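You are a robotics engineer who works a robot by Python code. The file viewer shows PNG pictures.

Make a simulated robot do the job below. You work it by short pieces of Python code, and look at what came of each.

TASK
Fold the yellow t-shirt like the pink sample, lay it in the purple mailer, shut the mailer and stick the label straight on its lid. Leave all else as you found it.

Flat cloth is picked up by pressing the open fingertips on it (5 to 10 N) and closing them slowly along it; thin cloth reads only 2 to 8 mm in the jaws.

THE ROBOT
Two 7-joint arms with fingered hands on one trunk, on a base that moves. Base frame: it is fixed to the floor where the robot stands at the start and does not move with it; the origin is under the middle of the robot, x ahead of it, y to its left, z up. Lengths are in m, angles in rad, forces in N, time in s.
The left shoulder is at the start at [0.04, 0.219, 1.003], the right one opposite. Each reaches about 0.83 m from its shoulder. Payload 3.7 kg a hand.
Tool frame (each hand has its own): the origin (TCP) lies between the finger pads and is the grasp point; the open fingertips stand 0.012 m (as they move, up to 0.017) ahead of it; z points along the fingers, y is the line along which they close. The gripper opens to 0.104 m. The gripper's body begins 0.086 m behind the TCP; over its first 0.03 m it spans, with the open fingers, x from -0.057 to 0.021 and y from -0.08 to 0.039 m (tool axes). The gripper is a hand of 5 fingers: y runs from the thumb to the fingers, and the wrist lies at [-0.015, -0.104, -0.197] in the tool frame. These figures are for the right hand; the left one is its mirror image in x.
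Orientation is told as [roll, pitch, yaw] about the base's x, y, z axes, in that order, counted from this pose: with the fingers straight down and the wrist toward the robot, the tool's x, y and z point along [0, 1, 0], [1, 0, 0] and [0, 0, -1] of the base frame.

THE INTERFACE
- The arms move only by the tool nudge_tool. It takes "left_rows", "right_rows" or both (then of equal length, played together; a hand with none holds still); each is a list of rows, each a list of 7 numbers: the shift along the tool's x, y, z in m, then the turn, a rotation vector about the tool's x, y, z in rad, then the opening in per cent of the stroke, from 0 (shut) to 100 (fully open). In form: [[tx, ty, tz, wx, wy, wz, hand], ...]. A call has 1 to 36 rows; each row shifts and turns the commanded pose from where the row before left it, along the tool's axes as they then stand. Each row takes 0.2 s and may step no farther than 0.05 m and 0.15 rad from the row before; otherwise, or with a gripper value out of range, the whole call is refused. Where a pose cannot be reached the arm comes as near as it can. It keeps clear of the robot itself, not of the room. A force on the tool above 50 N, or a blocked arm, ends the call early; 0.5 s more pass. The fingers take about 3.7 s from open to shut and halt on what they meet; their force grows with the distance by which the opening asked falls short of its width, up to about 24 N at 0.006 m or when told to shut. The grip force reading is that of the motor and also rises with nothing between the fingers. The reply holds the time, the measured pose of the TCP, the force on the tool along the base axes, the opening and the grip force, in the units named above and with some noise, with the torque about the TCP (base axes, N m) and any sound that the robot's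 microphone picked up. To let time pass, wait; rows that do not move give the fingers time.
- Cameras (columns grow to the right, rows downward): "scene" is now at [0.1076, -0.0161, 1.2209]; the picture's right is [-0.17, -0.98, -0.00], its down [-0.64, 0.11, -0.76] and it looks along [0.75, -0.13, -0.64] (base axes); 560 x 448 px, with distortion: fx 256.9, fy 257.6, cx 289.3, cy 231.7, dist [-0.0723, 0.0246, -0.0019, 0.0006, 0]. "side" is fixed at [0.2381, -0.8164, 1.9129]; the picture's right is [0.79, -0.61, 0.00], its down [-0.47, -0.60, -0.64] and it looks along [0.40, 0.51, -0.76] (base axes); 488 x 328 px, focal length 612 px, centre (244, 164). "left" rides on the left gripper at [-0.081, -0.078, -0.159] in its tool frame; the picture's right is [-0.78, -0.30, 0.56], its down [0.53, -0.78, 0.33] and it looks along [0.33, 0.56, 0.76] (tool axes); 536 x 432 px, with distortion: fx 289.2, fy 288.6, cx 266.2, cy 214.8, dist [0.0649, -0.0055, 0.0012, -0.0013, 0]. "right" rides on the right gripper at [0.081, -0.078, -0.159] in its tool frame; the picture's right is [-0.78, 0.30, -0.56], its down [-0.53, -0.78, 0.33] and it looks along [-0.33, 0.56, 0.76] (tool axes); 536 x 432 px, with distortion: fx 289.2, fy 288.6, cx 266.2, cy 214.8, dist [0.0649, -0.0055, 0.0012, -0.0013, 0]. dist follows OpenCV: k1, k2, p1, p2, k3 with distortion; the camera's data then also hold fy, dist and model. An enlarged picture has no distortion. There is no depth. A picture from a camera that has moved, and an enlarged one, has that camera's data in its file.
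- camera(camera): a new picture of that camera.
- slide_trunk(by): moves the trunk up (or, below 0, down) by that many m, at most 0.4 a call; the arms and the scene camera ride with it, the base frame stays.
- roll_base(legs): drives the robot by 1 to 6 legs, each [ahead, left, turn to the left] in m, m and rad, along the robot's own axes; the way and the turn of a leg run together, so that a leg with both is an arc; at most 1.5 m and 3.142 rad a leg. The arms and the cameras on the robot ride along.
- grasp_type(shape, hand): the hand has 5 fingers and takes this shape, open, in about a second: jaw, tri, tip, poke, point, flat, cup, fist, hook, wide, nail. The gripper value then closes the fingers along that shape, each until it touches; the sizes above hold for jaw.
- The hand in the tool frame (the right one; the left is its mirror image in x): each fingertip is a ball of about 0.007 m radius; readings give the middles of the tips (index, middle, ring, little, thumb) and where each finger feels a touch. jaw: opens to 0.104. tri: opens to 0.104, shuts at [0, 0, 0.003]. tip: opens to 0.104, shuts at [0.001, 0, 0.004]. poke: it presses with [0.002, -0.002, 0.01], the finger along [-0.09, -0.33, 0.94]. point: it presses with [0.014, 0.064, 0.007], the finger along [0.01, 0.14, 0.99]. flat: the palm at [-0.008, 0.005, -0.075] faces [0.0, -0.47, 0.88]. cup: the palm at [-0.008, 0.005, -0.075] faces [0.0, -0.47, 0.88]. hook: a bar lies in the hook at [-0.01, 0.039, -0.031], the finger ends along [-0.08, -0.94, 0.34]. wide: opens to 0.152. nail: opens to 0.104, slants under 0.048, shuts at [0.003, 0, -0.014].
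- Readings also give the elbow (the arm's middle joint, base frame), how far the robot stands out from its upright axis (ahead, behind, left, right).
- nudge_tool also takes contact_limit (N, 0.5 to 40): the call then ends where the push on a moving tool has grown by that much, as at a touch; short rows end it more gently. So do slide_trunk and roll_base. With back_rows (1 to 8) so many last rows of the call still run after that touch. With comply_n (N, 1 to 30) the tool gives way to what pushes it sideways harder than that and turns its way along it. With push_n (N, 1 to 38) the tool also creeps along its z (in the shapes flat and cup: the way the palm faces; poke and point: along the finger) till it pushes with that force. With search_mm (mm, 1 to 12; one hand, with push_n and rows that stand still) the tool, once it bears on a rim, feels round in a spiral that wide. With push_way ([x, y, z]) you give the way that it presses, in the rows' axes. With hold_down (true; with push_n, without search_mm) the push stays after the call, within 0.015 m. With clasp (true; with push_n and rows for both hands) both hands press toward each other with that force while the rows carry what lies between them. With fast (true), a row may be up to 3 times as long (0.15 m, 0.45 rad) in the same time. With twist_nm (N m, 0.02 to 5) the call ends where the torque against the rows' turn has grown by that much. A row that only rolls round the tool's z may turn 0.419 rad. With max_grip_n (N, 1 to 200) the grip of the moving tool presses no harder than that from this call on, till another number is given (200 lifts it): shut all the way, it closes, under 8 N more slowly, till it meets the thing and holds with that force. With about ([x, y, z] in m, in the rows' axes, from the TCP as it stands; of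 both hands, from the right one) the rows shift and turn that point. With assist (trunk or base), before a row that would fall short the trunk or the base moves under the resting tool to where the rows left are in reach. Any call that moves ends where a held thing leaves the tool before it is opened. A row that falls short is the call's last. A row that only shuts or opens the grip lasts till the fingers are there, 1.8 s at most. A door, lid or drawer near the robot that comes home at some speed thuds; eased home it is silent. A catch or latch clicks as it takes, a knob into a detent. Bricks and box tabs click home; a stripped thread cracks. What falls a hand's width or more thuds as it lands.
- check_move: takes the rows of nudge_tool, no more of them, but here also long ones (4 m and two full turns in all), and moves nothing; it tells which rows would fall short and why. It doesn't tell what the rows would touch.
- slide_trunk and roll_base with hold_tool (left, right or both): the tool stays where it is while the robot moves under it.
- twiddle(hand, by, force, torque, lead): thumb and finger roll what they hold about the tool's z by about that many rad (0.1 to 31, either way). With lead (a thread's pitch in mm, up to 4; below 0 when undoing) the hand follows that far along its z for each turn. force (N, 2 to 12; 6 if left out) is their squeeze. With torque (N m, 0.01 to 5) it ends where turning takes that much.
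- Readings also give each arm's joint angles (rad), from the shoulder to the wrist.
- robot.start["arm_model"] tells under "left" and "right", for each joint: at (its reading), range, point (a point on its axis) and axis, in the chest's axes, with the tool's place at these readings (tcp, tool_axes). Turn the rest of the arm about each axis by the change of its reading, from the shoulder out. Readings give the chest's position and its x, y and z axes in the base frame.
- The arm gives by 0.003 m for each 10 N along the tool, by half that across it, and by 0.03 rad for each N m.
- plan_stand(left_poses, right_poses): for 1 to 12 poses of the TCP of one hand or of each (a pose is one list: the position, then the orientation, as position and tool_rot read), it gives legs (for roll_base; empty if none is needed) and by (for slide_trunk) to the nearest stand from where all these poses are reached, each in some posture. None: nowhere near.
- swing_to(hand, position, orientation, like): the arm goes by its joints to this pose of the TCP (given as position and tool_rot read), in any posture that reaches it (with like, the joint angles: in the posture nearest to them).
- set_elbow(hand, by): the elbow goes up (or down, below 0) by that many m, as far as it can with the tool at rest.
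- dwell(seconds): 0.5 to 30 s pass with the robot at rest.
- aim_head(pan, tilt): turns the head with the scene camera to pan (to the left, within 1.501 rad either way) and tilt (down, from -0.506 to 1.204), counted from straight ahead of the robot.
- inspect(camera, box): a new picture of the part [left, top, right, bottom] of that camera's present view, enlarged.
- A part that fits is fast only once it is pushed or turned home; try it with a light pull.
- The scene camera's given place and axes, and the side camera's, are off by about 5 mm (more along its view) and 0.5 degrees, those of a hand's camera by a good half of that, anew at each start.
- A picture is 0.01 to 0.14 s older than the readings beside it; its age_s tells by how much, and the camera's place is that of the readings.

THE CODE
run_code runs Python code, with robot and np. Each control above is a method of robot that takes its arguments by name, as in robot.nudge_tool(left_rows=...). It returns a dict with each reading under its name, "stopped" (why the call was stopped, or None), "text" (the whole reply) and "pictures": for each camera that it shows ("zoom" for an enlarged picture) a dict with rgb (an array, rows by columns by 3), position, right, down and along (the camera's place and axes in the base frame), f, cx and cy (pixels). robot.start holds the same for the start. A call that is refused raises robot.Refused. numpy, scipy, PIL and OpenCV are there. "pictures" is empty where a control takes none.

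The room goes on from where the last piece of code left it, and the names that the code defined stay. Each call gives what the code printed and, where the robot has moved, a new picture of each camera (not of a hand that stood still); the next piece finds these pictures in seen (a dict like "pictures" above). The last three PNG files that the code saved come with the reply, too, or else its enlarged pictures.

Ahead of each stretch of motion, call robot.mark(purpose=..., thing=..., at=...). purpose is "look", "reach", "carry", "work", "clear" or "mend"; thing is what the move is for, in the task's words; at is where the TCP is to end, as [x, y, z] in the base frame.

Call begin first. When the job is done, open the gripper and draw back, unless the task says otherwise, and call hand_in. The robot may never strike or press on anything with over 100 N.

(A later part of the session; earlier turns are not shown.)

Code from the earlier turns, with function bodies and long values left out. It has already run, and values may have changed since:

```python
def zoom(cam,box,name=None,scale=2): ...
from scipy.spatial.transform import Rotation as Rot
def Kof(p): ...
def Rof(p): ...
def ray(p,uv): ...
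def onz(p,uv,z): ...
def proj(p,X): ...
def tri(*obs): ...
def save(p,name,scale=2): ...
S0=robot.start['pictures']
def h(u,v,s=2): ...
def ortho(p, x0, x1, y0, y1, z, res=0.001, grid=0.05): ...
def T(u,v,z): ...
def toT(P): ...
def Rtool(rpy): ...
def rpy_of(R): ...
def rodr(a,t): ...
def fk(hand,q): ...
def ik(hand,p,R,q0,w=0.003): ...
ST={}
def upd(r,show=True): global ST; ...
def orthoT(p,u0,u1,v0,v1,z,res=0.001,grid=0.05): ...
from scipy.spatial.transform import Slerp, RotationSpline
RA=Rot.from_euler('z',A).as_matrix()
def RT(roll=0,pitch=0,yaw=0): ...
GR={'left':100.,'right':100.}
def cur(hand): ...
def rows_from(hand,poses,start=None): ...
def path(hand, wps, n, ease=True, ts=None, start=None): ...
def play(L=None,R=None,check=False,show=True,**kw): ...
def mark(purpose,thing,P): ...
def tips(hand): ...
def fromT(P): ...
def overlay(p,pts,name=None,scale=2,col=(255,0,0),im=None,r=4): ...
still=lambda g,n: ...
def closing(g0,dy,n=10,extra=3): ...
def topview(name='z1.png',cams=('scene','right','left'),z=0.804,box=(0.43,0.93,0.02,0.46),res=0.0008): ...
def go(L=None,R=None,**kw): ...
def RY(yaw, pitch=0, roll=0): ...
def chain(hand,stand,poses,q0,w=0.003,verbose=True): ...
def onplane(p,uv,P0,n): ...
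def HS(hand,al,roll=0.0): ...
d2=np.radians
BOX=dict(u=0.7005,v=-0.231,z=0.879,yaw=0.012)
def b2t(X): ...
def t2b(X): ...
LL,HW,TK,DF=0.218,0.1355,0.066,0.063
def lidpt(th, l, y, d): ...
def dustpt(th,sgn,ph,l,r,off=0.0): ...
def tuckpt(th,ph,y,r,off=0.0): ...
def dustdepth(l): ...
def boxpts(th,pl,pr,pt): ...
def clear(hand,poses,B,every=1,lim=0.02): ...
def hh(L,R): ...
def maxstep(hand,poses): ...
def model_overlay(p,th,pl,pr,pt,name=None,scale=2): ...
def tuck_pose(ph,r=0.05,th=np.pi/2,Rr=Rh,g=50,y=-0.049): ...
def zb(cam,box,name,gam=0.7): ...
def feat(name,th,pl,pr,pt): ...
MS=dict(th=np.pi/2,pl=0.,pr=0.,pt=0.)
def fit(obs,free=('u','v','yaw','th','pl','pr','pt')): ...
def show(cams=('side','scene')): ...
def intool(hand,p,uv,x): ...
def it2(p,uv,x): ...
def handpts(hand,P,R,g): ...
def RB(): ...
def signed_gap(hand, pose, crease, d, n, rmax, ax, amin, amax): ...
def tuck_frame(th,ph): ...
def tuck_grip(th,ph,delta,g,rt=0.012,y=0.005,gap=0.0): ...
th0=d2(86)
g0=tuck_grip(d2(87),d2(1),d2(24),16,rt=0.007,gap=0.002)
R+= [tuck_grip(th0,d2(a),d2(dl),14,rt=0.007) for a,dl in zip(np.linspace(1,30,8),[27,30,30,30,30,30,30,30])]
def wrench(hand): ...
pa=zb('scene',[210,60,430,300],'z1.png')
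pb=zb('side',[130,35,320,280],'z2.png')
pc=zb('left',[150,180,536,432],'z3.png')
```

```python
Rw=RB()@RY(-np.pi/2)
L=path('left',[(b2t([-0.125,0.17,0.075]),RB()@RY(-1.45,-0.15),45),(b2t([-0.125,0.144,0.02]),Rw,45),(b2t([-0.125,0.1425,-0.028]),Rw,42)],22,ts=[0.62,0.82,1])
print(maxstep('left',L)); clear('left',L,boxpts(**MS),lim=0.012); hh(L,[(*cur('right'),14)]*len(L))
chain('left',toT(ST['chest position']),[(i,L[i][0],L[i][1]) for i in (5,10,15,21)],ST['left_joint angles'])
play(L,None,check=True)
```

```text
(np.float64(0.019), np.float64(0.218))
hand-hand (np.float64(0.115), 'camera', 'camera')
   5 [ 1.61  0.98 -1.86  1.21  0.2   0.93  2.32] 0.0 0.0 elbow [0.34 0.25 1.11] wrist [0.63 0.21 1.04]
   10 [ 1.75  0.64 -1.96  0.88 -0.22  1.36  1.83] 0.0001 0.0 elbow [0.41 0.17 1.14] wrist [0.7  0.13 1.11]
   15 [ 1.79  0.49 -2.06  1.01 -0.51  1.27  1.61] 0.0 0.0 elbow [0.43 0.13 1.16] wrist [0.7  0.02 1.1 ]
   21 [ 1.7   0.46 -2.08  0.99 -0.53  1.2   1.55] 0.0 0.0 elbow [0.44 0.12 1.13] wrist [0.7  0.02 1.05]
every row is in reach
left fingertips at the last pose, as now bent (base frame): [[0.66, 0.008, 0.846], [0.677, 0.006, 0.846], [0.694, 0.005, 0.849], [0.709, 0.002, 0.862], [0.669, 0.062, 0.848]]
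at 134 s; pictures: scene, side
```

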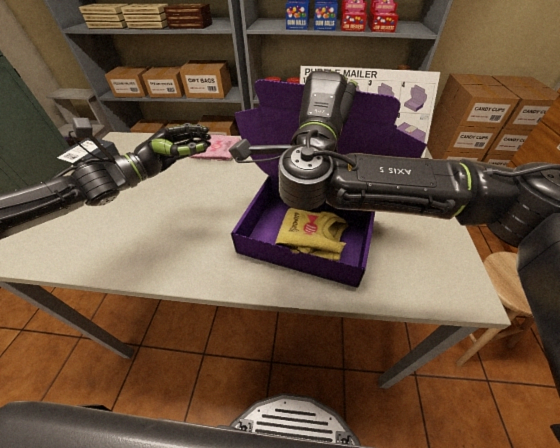

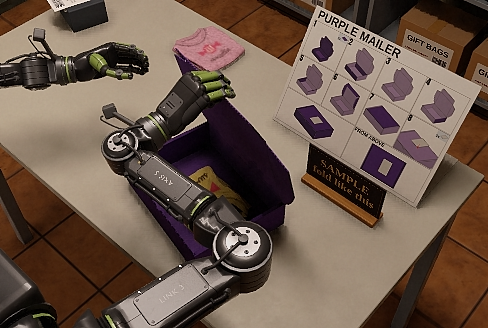

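```python
L=path('left',[(b2t([-0.125,0.165,0.065]),RB()@RY(-1.5,-0.08),45),(b2t([-0.125,0.144,0.02]),Rw,45),(b2t([-0.125,0.1425,-0.028]),Rw,40)],28,ts=[0.76,0.88,1],ease=False)
print(maxstep('left',L)); clear('left',L,boxpts(**MS),lim=0.010)
mark('reach','purple mailer wall',L[-1][0])
if maxstep('left',L)[1]<0.149 and go(L) is not None:
    print(ST['left_joint angles'],toT(ST['left_elbow']),wrench('right'))
    p=zb('left',[150,130,450,400],'z1.png'); p=zb('scene',[200,150,320,270],'z2.png')
```

```text
(np.float64(0.017), np.float64(0.108))
t=140.2 stopped=None
 left T=[ 0.6635 -0.083   0.8506] rot=[-0.003  0.    -1.623] F=[-0.1, 0.1, -0.1] w=0.0419 g=0.0
 right T=[ 0.6955 -0.2304  1.1127] rot=[ 0.    -1.11   0.023] F=[-0.5, 0.5, 2.5] w=0.0149 g=1.6
  | right_touch: [[0.0093, 0.0225, -0.035], -, -, [-0.0471, 0.0208, -0.0394], [-0.0014, -0.0133, 0.0067]] | left joints allow a turn about the tool's z of: [0.698, -0.873]
[1.688, 0.49, -2.033, 1.014, -0.581, 1.206, 1.58] [0.438  0.1226 1.1271] (array([-0.53,  0.47,  2.5 ]), array([-0.094,  0.255,  0.01 ]))
at 140 s; pictures: scene, left, side, z1.png, z2.png
```

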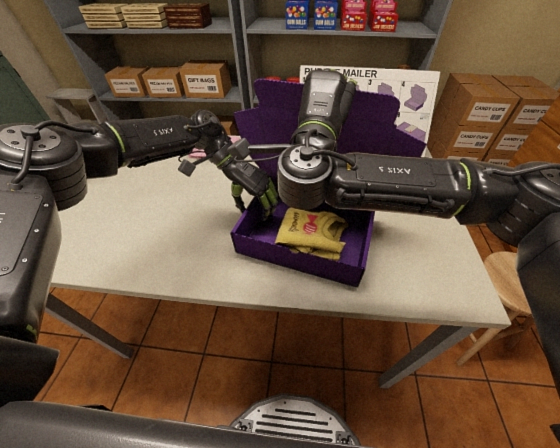

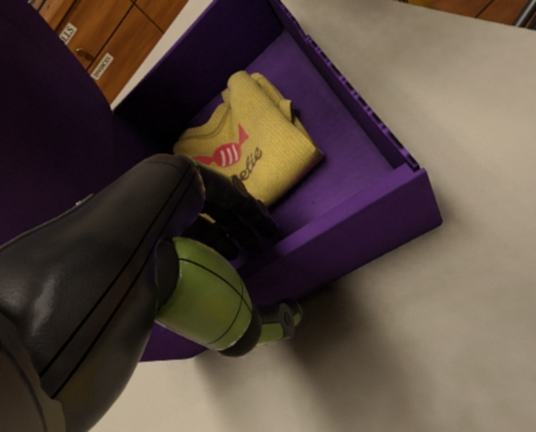

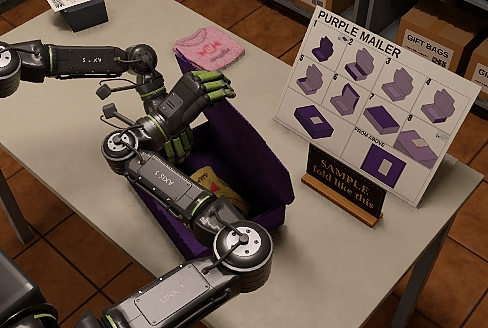

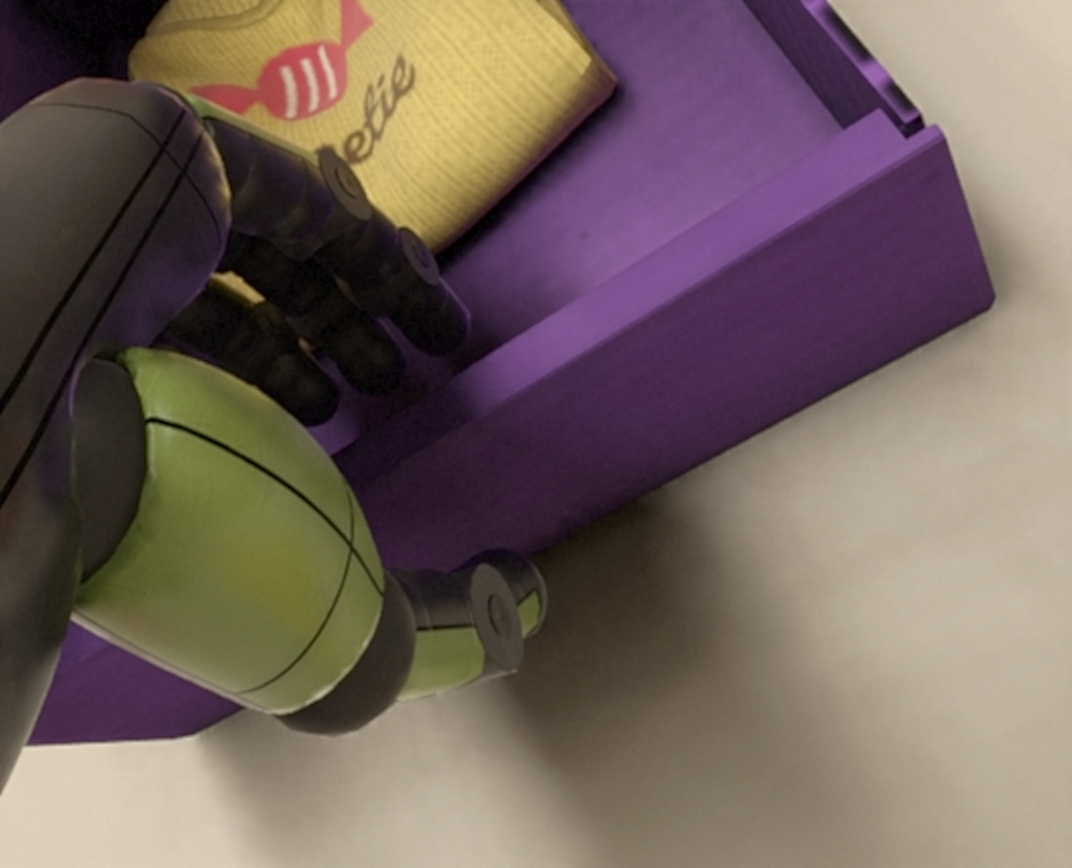

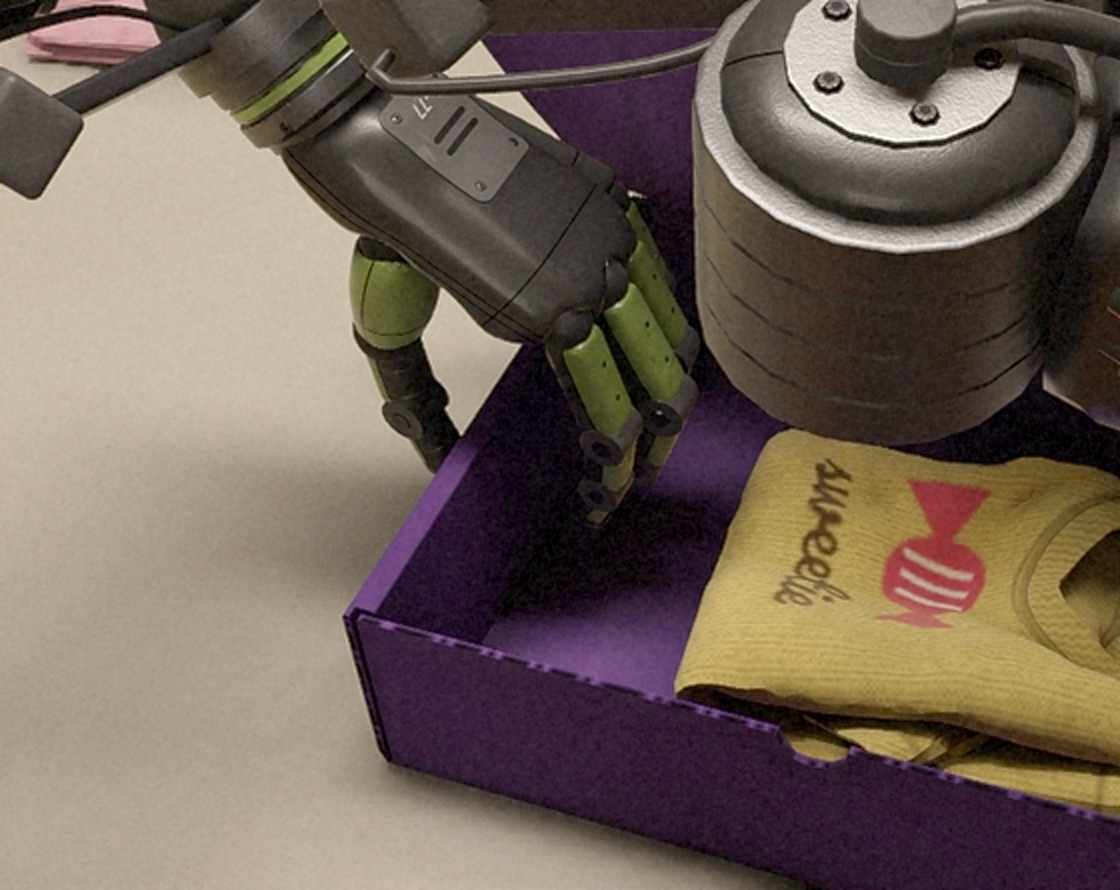

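```python
print([t2b(toT(onz(p_,h(*uv),0.876))).round(4) for p_,uv in ((zoom('left',[150,130,450,400]),(940,128)),)])
upd(robot.nudge_tool(left_rows=[[0,0,0,0,0,0,g] for g in (32,24,16,8,0,0,0)],max_grip_n=18)); GR['left']=0
print(wrench('left'),wrench('right'),ST['left_fingertips'])
```

```text
[array([-0.2287,  0.152 , -0.003 ])]
t=143.2 stopped=None
 left T=[ 0.6637 -0.0829  0.8511] rot=[-0.003  0.    -1.625] F=[0.9, 1.5, 0.4] w=0.0106 g=19.0
 right T=[ 0.6954 -0.2318  1.1126] rot=[ 0.    -1.11   0.023] F=[-0.7, -2.0, 2.7] w=0.0135 g=0.9
  | left_mean force: [0.26, 1.34, -0.13] | left_touch: [[-0.0064, 0.005, 0.0032], [0.0102, 0.0025, 0.0026], [0.0272, 0.0034, 0.001], -, [-0.0017, -0.005, 0.0016]] | right_mean force: [-0.59, -0.89, 2.13] | right_touch: [[0.0085, 0.0222, -0.0353], -, -, [-0.0479, 0.0212, -0.0383], [-0.0012, -0.0125, 0.0067]] | left joints allow a turn about the tool's z of: [0.698, -0.873]
(array([0.81, 1.55, 0.4 ]), array([ 0.017,  0.051, -0.03 ])) (array([-0.59, -2.04,  2.7 ]), array([-0.097,  0.305,  0.11 ])) [[-0.0064, 0.0094, 0.0031], [0.0114, 0.0101, 0.0029], [0.0268, 0.0083, 0.0011], [0.0423, 0.0105, -0.0113], [-0.0008, -0.0099, 0.0009]]
at 143 s; pictures: scene, left, side, 263_zoom.png
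```

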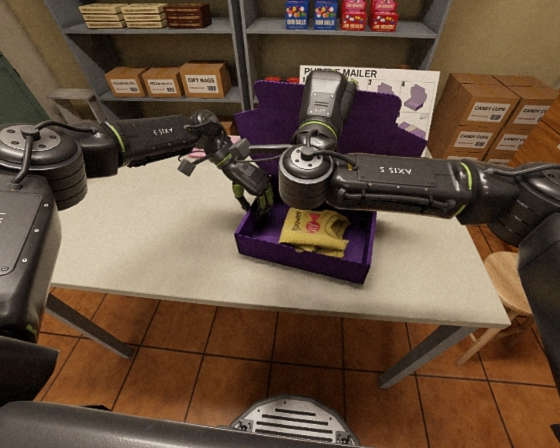

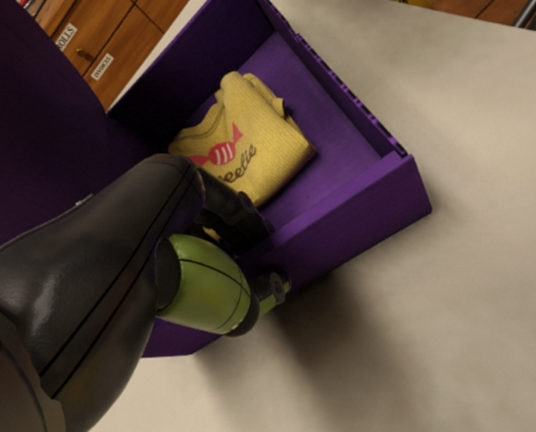

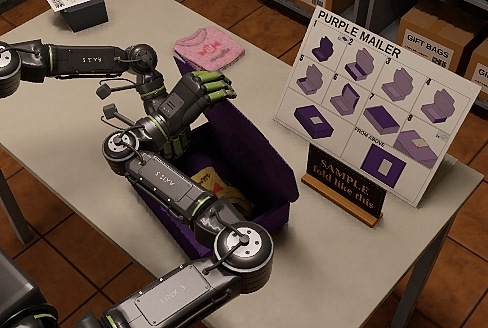

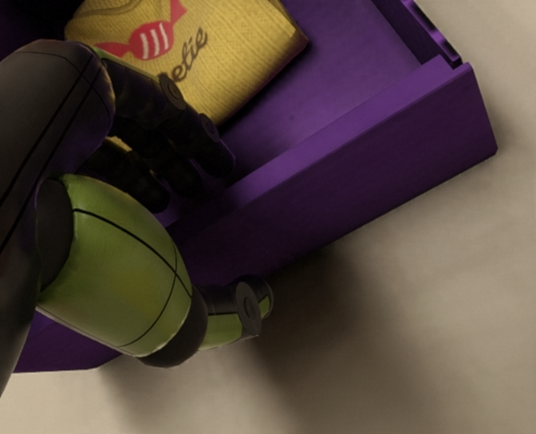

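```python
pa=zb('scene',[210,60,430,300],'z1.png')
pb=zb('side',[130,35,320,280],'z2.png')
pc=zb('left',[0,0,536,432],'z3.png')
```

```text
at 143 s; pictures: z1.png, z2.png, z3.png
```

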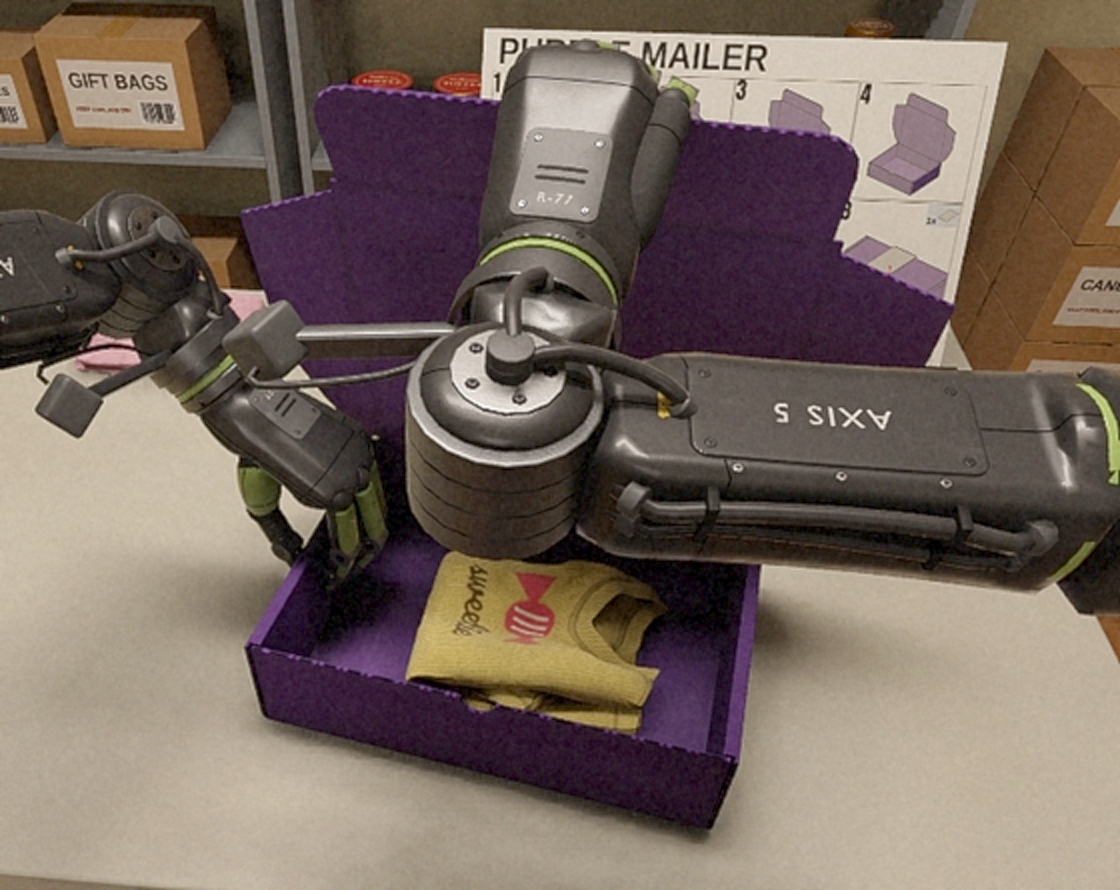

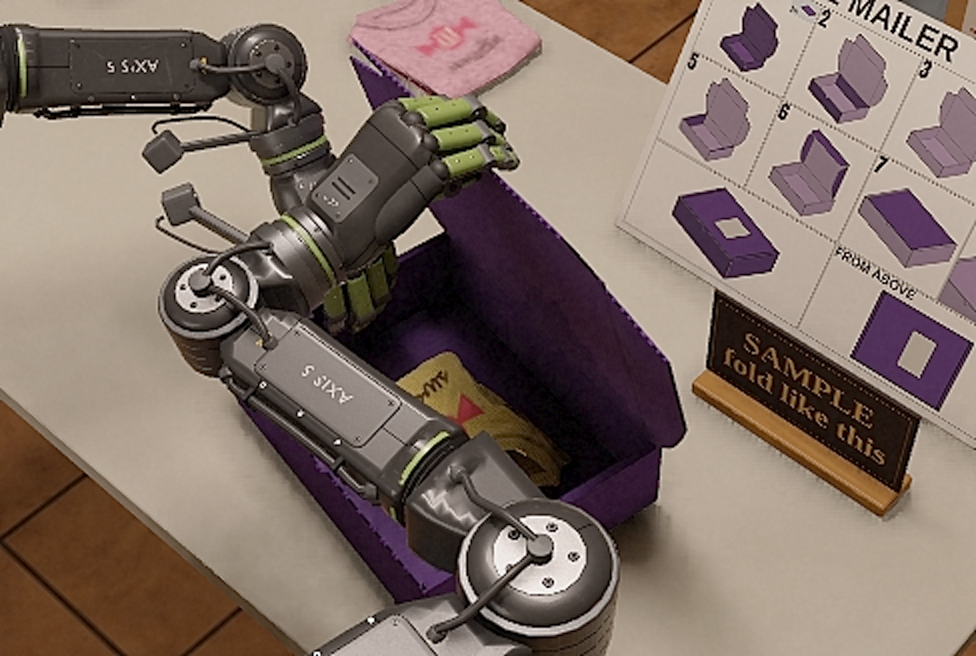

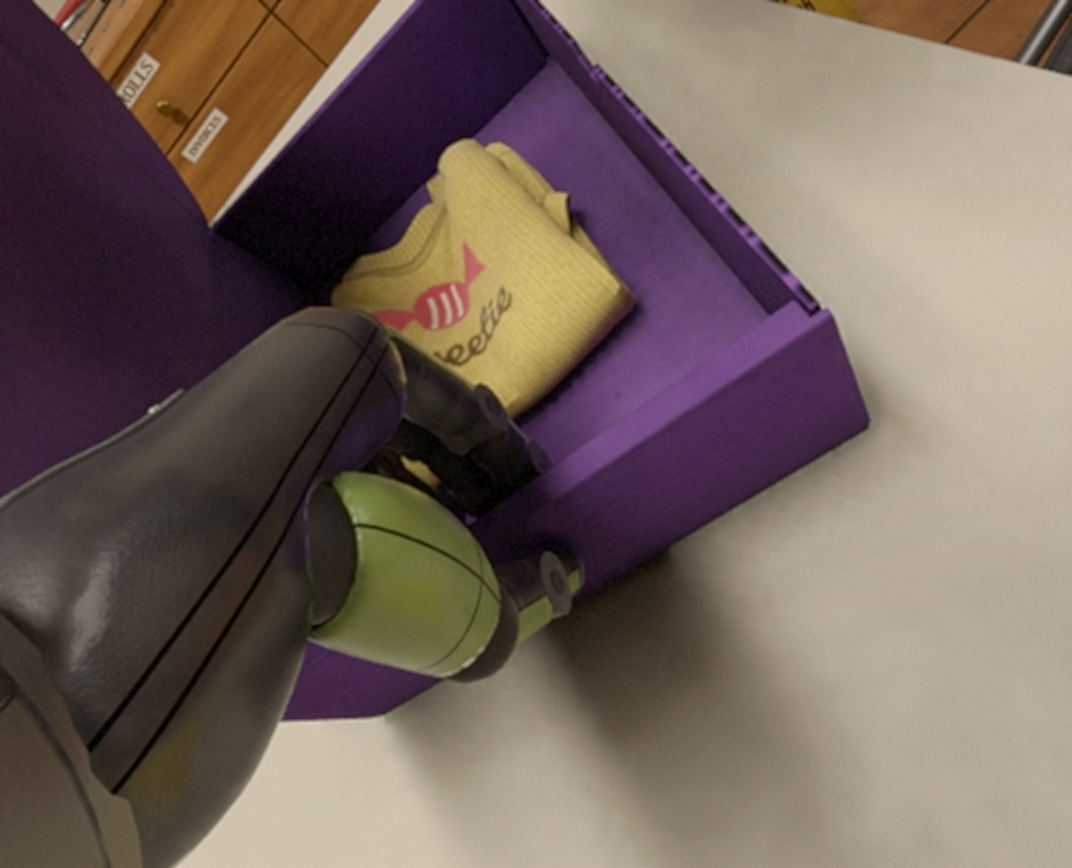

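```python
fit([(pa,'FRt',(738,761)),(pa,'FRb',(710,830)),(pa,'FLt',(245,644)),(pa,'FLb',(265,717)),(pa,'TL',(330,182)),(pa,'TR',(841,241)),(pa,'Ltip',(240,211)),(pa,'Rtip',(954,305)),(pa,'tuckL',(319,94)),(pa,'tuckR',(851,144)),
     (pb,'BRt',(662,448)),(pb,'BRb',(658,500)),(pb,'Rtip',(670,362)),(pb,'Rbend',(686,425)),(pc,'FLt',(830,312)),(pc,'FLb',(869,424)),(pc,'BRt',(212,226))])
def lidR(th): return RB()@Rot.from_rotvec([0,-(np.pi/2-th),0]).as_matrix()
B0_=dict(BOX); th_a=MS['th']; pt_a=MS['pt']
PL,RL=cur('left'); PLb,RLb=t2b(PL),RB().T@RL
PR,RR=cur('right'); C=lidpt(th_a,LL,0.0,0.0); Fa=lidR(th_a)@Rot.from_rotvec([0,-pt_a,0]).as_matrix(); PRf,RRf=Fa.T@(PR-C),Fa.T@RR
print('right in flap frame',PRf,np.degrees(rpy_of(RRf)),'left in box',PLb,np.degrees(rpy_of(RLb)))
RRf2=RY(0,rpy_of(RRf)[1])
L=[];R=[];N=20
for i in range(N):
    s=(i+1)/N; s=0.4*s+0.6*(0.5-0.5*np.cos(np.pi*s))
    for k,val in (('u',0.718),('v',-0.245),('yaw',d2(-2))): BOX[k]=B0_[k]+(val-B0_[k])*s
    th=th_a+(d2(85)-th_a)*s; pt=pt_a+(d2(53)-pt_a)*s
    L.append((b2t(PLb+[0,0,-0.0015*min(1,3*s)]),RB()@RLb,0))
    F=lidR(th)@Rot.from_rotvec([0,-pt,0]).as_matrix(); Rf=Slerp([0,1],Rot.from_matrix([RRf,RRf2]))(min(1,2*s)).as_matrix()
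    R.append((lidpt(th,LL,0.0,0.0)+F@PRf,F@Rf,14))
MS.update(th=th,pt=pt)
print(np.degrees(rpy_of(R[-1][1])),R[-1][0],L[-1][0]); hh(L,R); clear('right',R[-1:],boxpts(**MS),lim=0.05)
mark('work','purple mailer tuck flap',R[-1][0])
if go(L,R) is not None:
    print(wrench('left'),wrench('right'),toT(ST['right_elbow']),toT(ST['left_elbow']))
    show(('side','scene','right'))
```

```text
u 0.7566 v -0.2510 yaw -11.1 | th 76.2 pl -0.2 pr -0.8 pt 13.3 {'FRt0': 3.0, 'FRb1': 2.4, 'FLt2': 4.0, 'FLb3': 3.3, 'TL4': 2.2, 'TR5': 1.8, 'Ltip6': 1.9, 'Rtip7': 3.0, 'tuckL8': 2.1, 'tuckR9': 5.0, 'BRt10': 5.0, 'BRb11': 4.7, 'Rtip12': 2.2, 'Rbend13': 0.9, 'FLt14': 5.7, 'FLb15': 5.5, 'BRt16': 3.7}
right in flap frame [-0.0006  0.007   0.0249] [  1.3477 -36.477    1.3139] left in box [-0.1235  0.1471 -0.0279] [ -0.1719   0.     -92.0469]
[-180.     -85.523  178.   ] [ 0.6779 -0.2366  1.1089] [ 0.5997 -0.0937  0.8496]
hand-hand (np.float64(0.066), 'palm', 'camera')
right 0  lid:0.0089(thumb tip) tuck:-0.0078(little mid)
t=147.7 stopped=None
 left T=[ 0.6009 -0.0937  0.851 ] rot=[-0.004  0.002 -1.468] F=[2.8, 0.0, 2.2] w=0.0089 g=17.9
 right T=[ 0.6778 -0.2351  1.1086] rot=[ 3.142 -1.492 -2.998] F=[-1.6, 1.6, 2.6] w=0.0158 g=4.4
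  | left_touch: [[-0.0076, 0.007, 0.0031], [0.01, 0.0042, 0.002], [0.027, 0.0031, 0.0011], -, [-0.0014, -0.0041, 0.0019]] | right_touch: [[0.0088, 0.0244, -0.0358], -, -, [-0.0463, 0.0241, -0.0326], [0.0, -0.0119, 0.0063]] | left joints allow a turn about the tool's z of: [2.443, -0.524] | right joints allow a turn about the tool's z of: [2.269, -3.142]
(array([ 2.77, -0.39,  2.2 ]), array([-0.001, -0.01 ,  0.07 ])) (array([-1.36,  1.81,  2.6 ]), array([-0.025,  0.327,  0.01 ])) [ 0.4548 -0.5241  1.0761] [0.4041 0.1732 1.1569]
at 148 s; pictures: scene, right, left, side, z1.png, z2.png, z3.png
```

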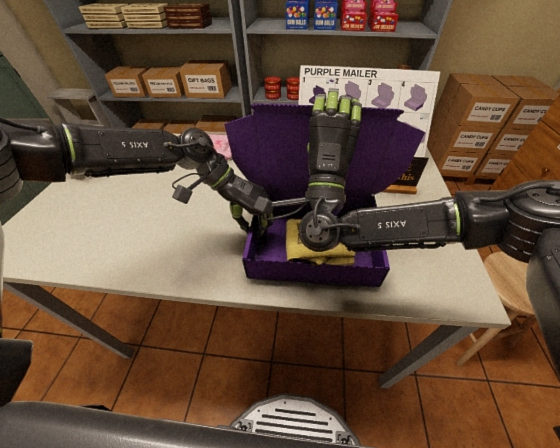

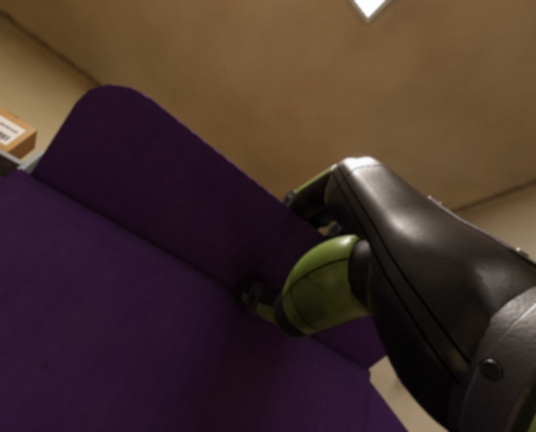

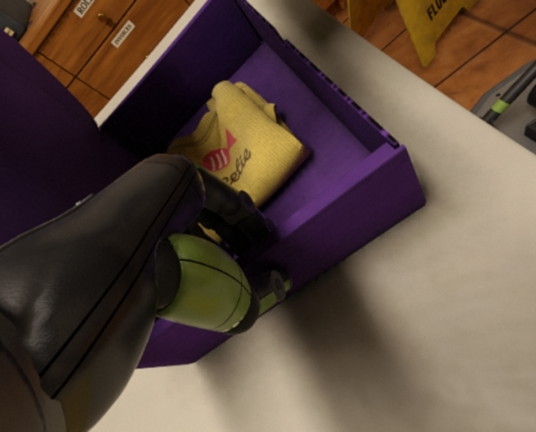

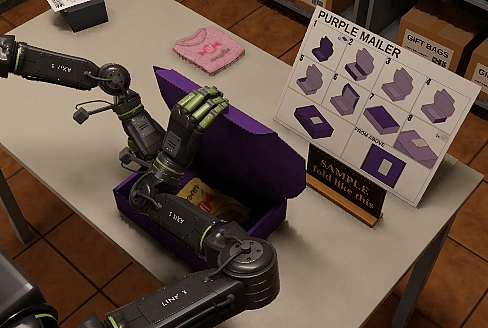

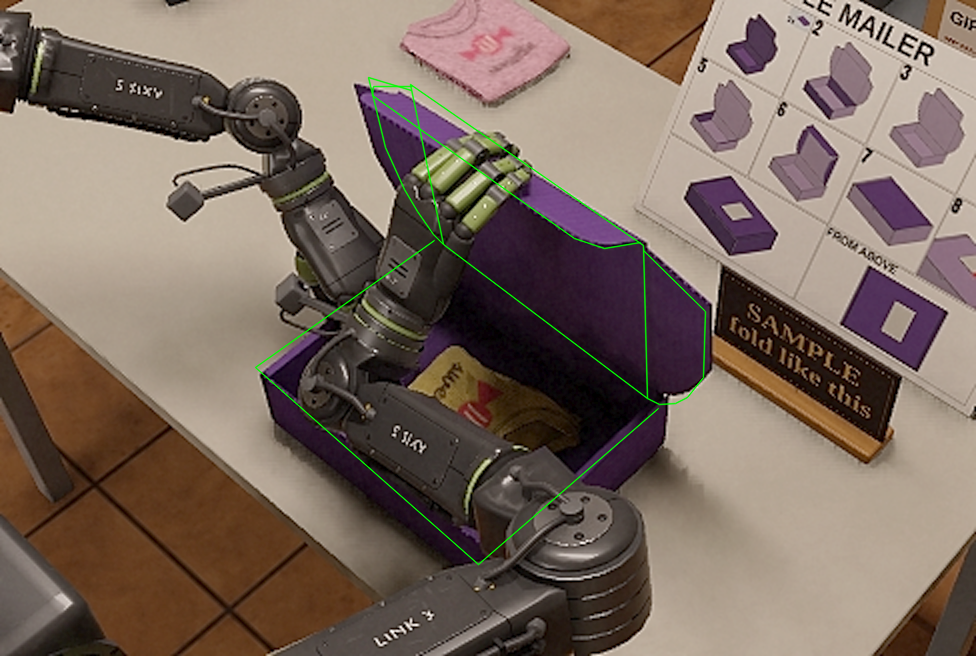

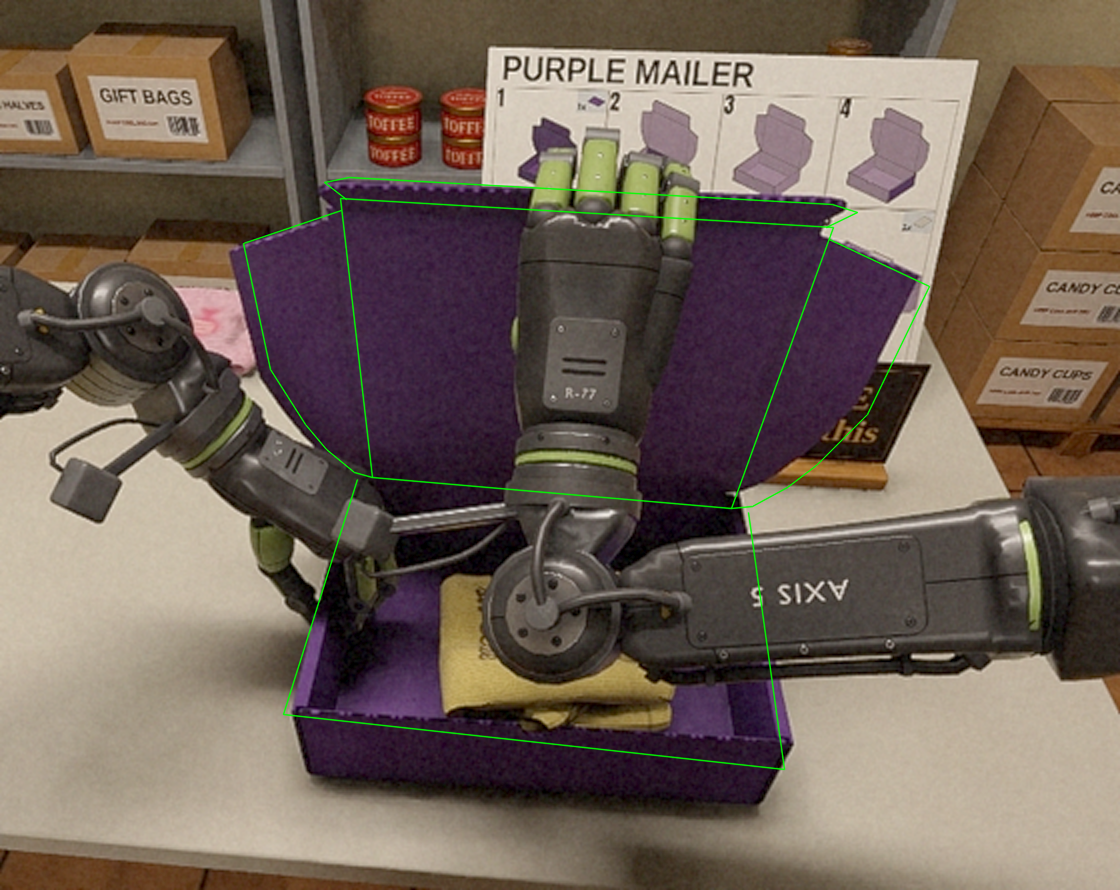

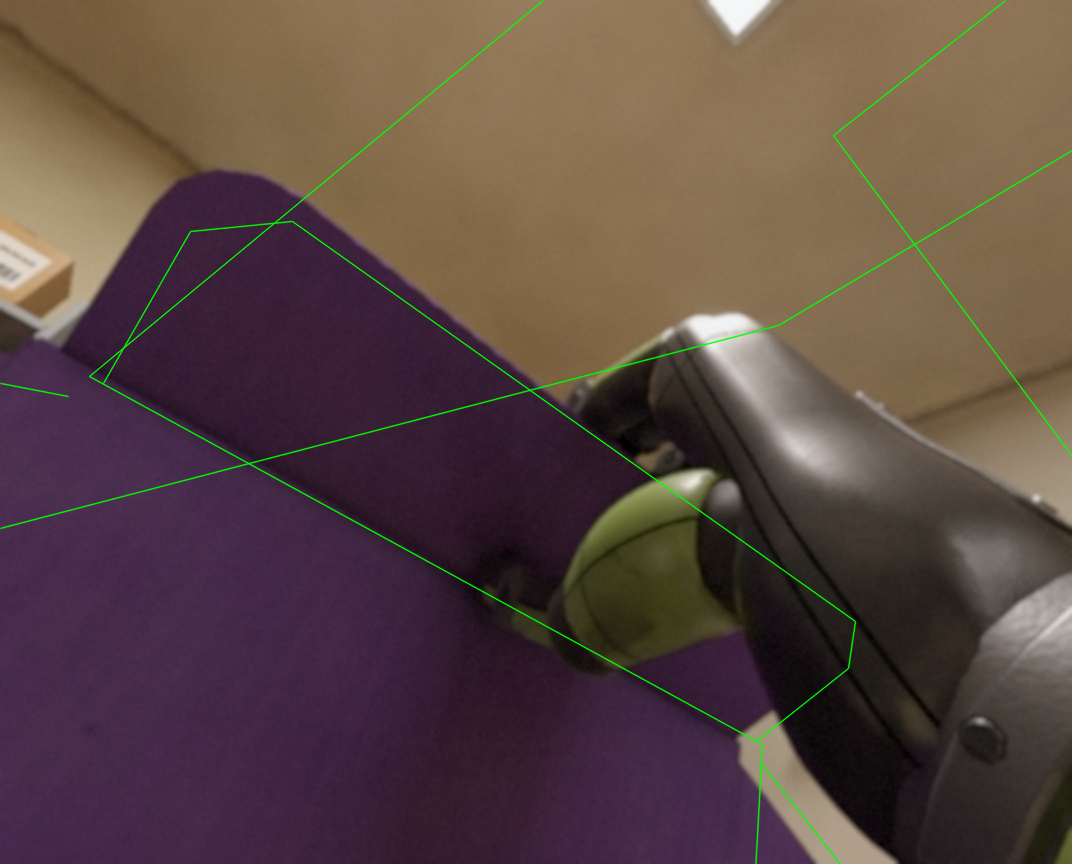

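```python
pa=zoom('scene',[180,55,460,310]); pb=zoom('side',[90,30,330,310]); pc=robot.camera(camera='right')['pictures']['right']
fit([(pa,'FLt',(291,712)),(pa,'FRt',(793,742)),(pa,'FLb',(307,772)),(pa,'FRb',(762,803)),(pa,'Ltip',(230,251)),(pa,'Rtip',(920,277)),(pa,'TR',(822,228)),(pa,'tuckL',(322,186)),(pa,'tuckR',(845,208)),
     (pb,'Ltip',(355,84)),(pb,'Rtip',(711,305)),(pb,'Rbend',(712,372)),(pb,'BRt',(666,398)),(pb,'BRb',(662,446)),(pb,'FLt',(259,371)),(pb,'FLb',(275,421)),(pb,'TR',(645,245)),(pc,'TL',(42,338)),(pc,'TR',(738,738)),(pc,'tuckL',(215,168))])
PR,RR=cur('right'); edge=tuckpt(MS['th'],MS['pt'],0.0,TK); print('edge in tool',(edge-PR)@RR,'crease in tool',(lidpt(MS['th'],LL,0.,0.)-PR)@RR)
print(signed_gap('right',(PR,RR,14),*tuck_frame(MS['th'],MS['pt'])[:3],TK,RB()[:,1],-0.13,0.13))
def tuck_press(th,ph,pitch,g,zedge,y=0.005,pen=0.0):
    # hand pose with the flap's edge at depth zedge in the tool, fingers just touching
    Rr=RB()@RY(0,-pitch); e=tuckpt(th,ph,y,TK); lo,hi=-0.02,0.09
    for _ in range(22):
        m=(lo+hi)/2; pose=(e-Rr@np.array([0,m,zedge]),Rr,g)
        if signed_gap('right',pose,*tuck_frame(th,ph)[:3],TK,RB()[:,1],-0.13,0.13)['fingers'][0]>-pen: lo=m
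        else: hi=m
    return pose
for ph,pit,g,ze in ((52,90,45,-0.03),(60,85,60,-0.02),(70,80,70,-0.015),(85,75,70,-0.012),(100,72,70,-0.012)):
    pz=tuck_press(MS['th'],d2(ph),d2(pit),g,ze); print(ph,t2b(pz[0]),signed_gap('right',pz,*tuck_frame(MS['th'],d2(ph))[:3],TK,RB()[:,1],-0.13,0.13),'wrist',pz[0]+pz[1]@[-0.015,-0.104,-0.197])
    clear('right',[pz],boxpts(MS['th'],0,0,d2(ph)),lim=0.02); hh([(*cur('left'),10)],[pz])
```

```text
u 0.7267 v -0.2404 yaw 0.9 | th 82.1 pl 1.4 pr 0.5 pt 51.0 {'FLt0': 2.0, 'FRt1': 2.7, 'FLb2': 3.7, 'FRb3': 4.5, 'Ltip4': 2.2, 'Rtip5': 1.8, 'TR6': 1.7, 'tuckL7': 1.5, 'tuckR8': 2.2, 'Ltip9': 1.3, 'Rtip10': 2.8, 'Rbend11': 5.6, 'BRt12': 3.7, 'BRb13': 4.6, 'FLt14': 1.9, 'FLb15': 3.3, 'TR16': 3.9, 'TL17': 6.5, 'TR18': 3.6, 'tuckL19': 4.2}
edge in tool [-0.0079  0.0234 -0.0354] crease in tool [-0.0052 -0.0151  0.0181]
{'thumb': (0.0003, np.str_('thumb tip')), 'fingers': (-0.0061, np.str_('little mid')), 'palm': (0.0379, np.str_('palm'))}
52 [-0.0569  0.005   0.219 ] {'thumb': (0.0281, np.str_('thumb tip')), 'fingers': (0.0001, np.str_('little tip')), 'palm': (0.0451, np.str_('palm'))} wrist [ 0.473  -0.2545  0.994 ]
right 0  lid:0.0192(thumb tip) tuck:0.0002(little tip)
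hand-hand (np.float64(0.082), 'palm', 'camera')
60 [-0.0738  0.005   0.2075] {'thumb': (0.0525, np.str_('thumb tip')), 'fingers': (0.0, np.str_('little tip')), 'palm': (0.0552, np.str_('palm'))} wrist [ 0.4478 -0.2549  1.0001]
right 0  tuck:0.0001(little tip)
hand-hand (np.float64(0.101), 'palm', 'camera')
70 [-0.0856  0.005   0.1928] {'thumb': (0.0701, np.str_('thumb tip')), 'fingers': (0.0, np.str_('little tip')), 'palm': (0.0608, np.str_('palm'))} wrist [ 0.4292 -0.2552  1.0036]
right 0  tuck:0.0001(little tip)
hand-hand (np.float64(0.109), 'camera', 'camera')
85 [-0.0917  0.005   0.1813] {'thumb': (0.0665, np.str_('thumb tip')), 'fingers': (0.0001, np.str_('index tip')), 'palm': (0.0626, np.str_('palm'))} wrist [ 0.418  -0.2554  1.0108]
right 0  tuck:0.0002(middle tip)
hand-hand (np.float64(0.113), 'camera', 'camera')
100 [-0.0878  0.005   0.1718] {'thumb': (0.0586, np.str_('thumb tip')), 'fingers': (0.0001, np.str_('index tip')), 'palm': (0.0617, np.str_('palm'))} wrist [ 0.4196 -0.2554  1.0127]
right 0  tuck:0.0001(middle tip)
hand-hand (np.float64(0.112), 'camera', 'camera')
at 148 s; pictures: 275_zoom.png, 276_zoom.png
```

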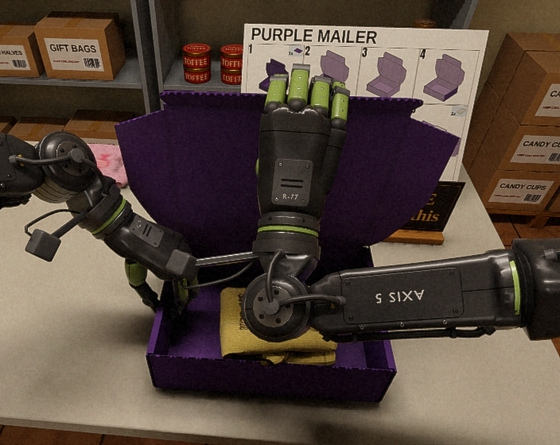

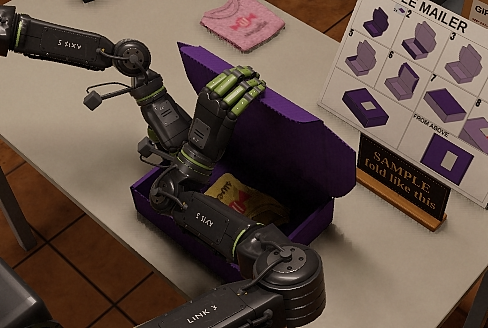

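```python
R=path('right',[(b2t([-0.050,0.005,0.232]),RB()@RY(0,-d2(90)),45),(b2t([-0.050,0.005,0.233]),RB()@RY(0,-d2(88)),75)],12,ts=[0.5,1],ease=False)
print(t2b(cur('right')[0]))
go(None,R)
print(wrench('left'),wrench('right'))
pa=zb('scene',[180,55,460,310],'z1.png'); pb=zb('side',[120,40,330,290],'z2.png'); pc=zb('right',[0,0,536,432],'z3.png')
```

```text
[-0.0488  0.0061  0.2296]
t=150.6 stopped=None
 left T=[ 0.6    -0.0936  0.8509] rot=[-0.007  0.004 -1.47 ] F=[0.7, 0.0, 3.4] w=0.0096 g=17.7
 right T=[ 0.6784 -0.2371  1.1119] rot=[-0.078 -1.544  0.258] F=[0.2, 0.8, 0.1] w=0.0782 g=0.1
  | left_touch: [[-0.0045, 0.006, 0.0027], [0.0097, 0.0043, 0.0026], [0.0272, 0.0031, 0.0007], -, [-0.0001, -0.0039, 0.0029]] | right joints allow a turn about the tool's z of: [2.269, -2.269]
(array([ 0.69, -0.13,  3.4 ]), array([ 0.008, -0.012,  0.02 ])) (array([0.35, 0.75, 0.1 ]), array([ 0.041,  0.002, -0.1  ]))
at 151 s; pictures: scene, right, side, z1.png, z2.png, z3.png
```

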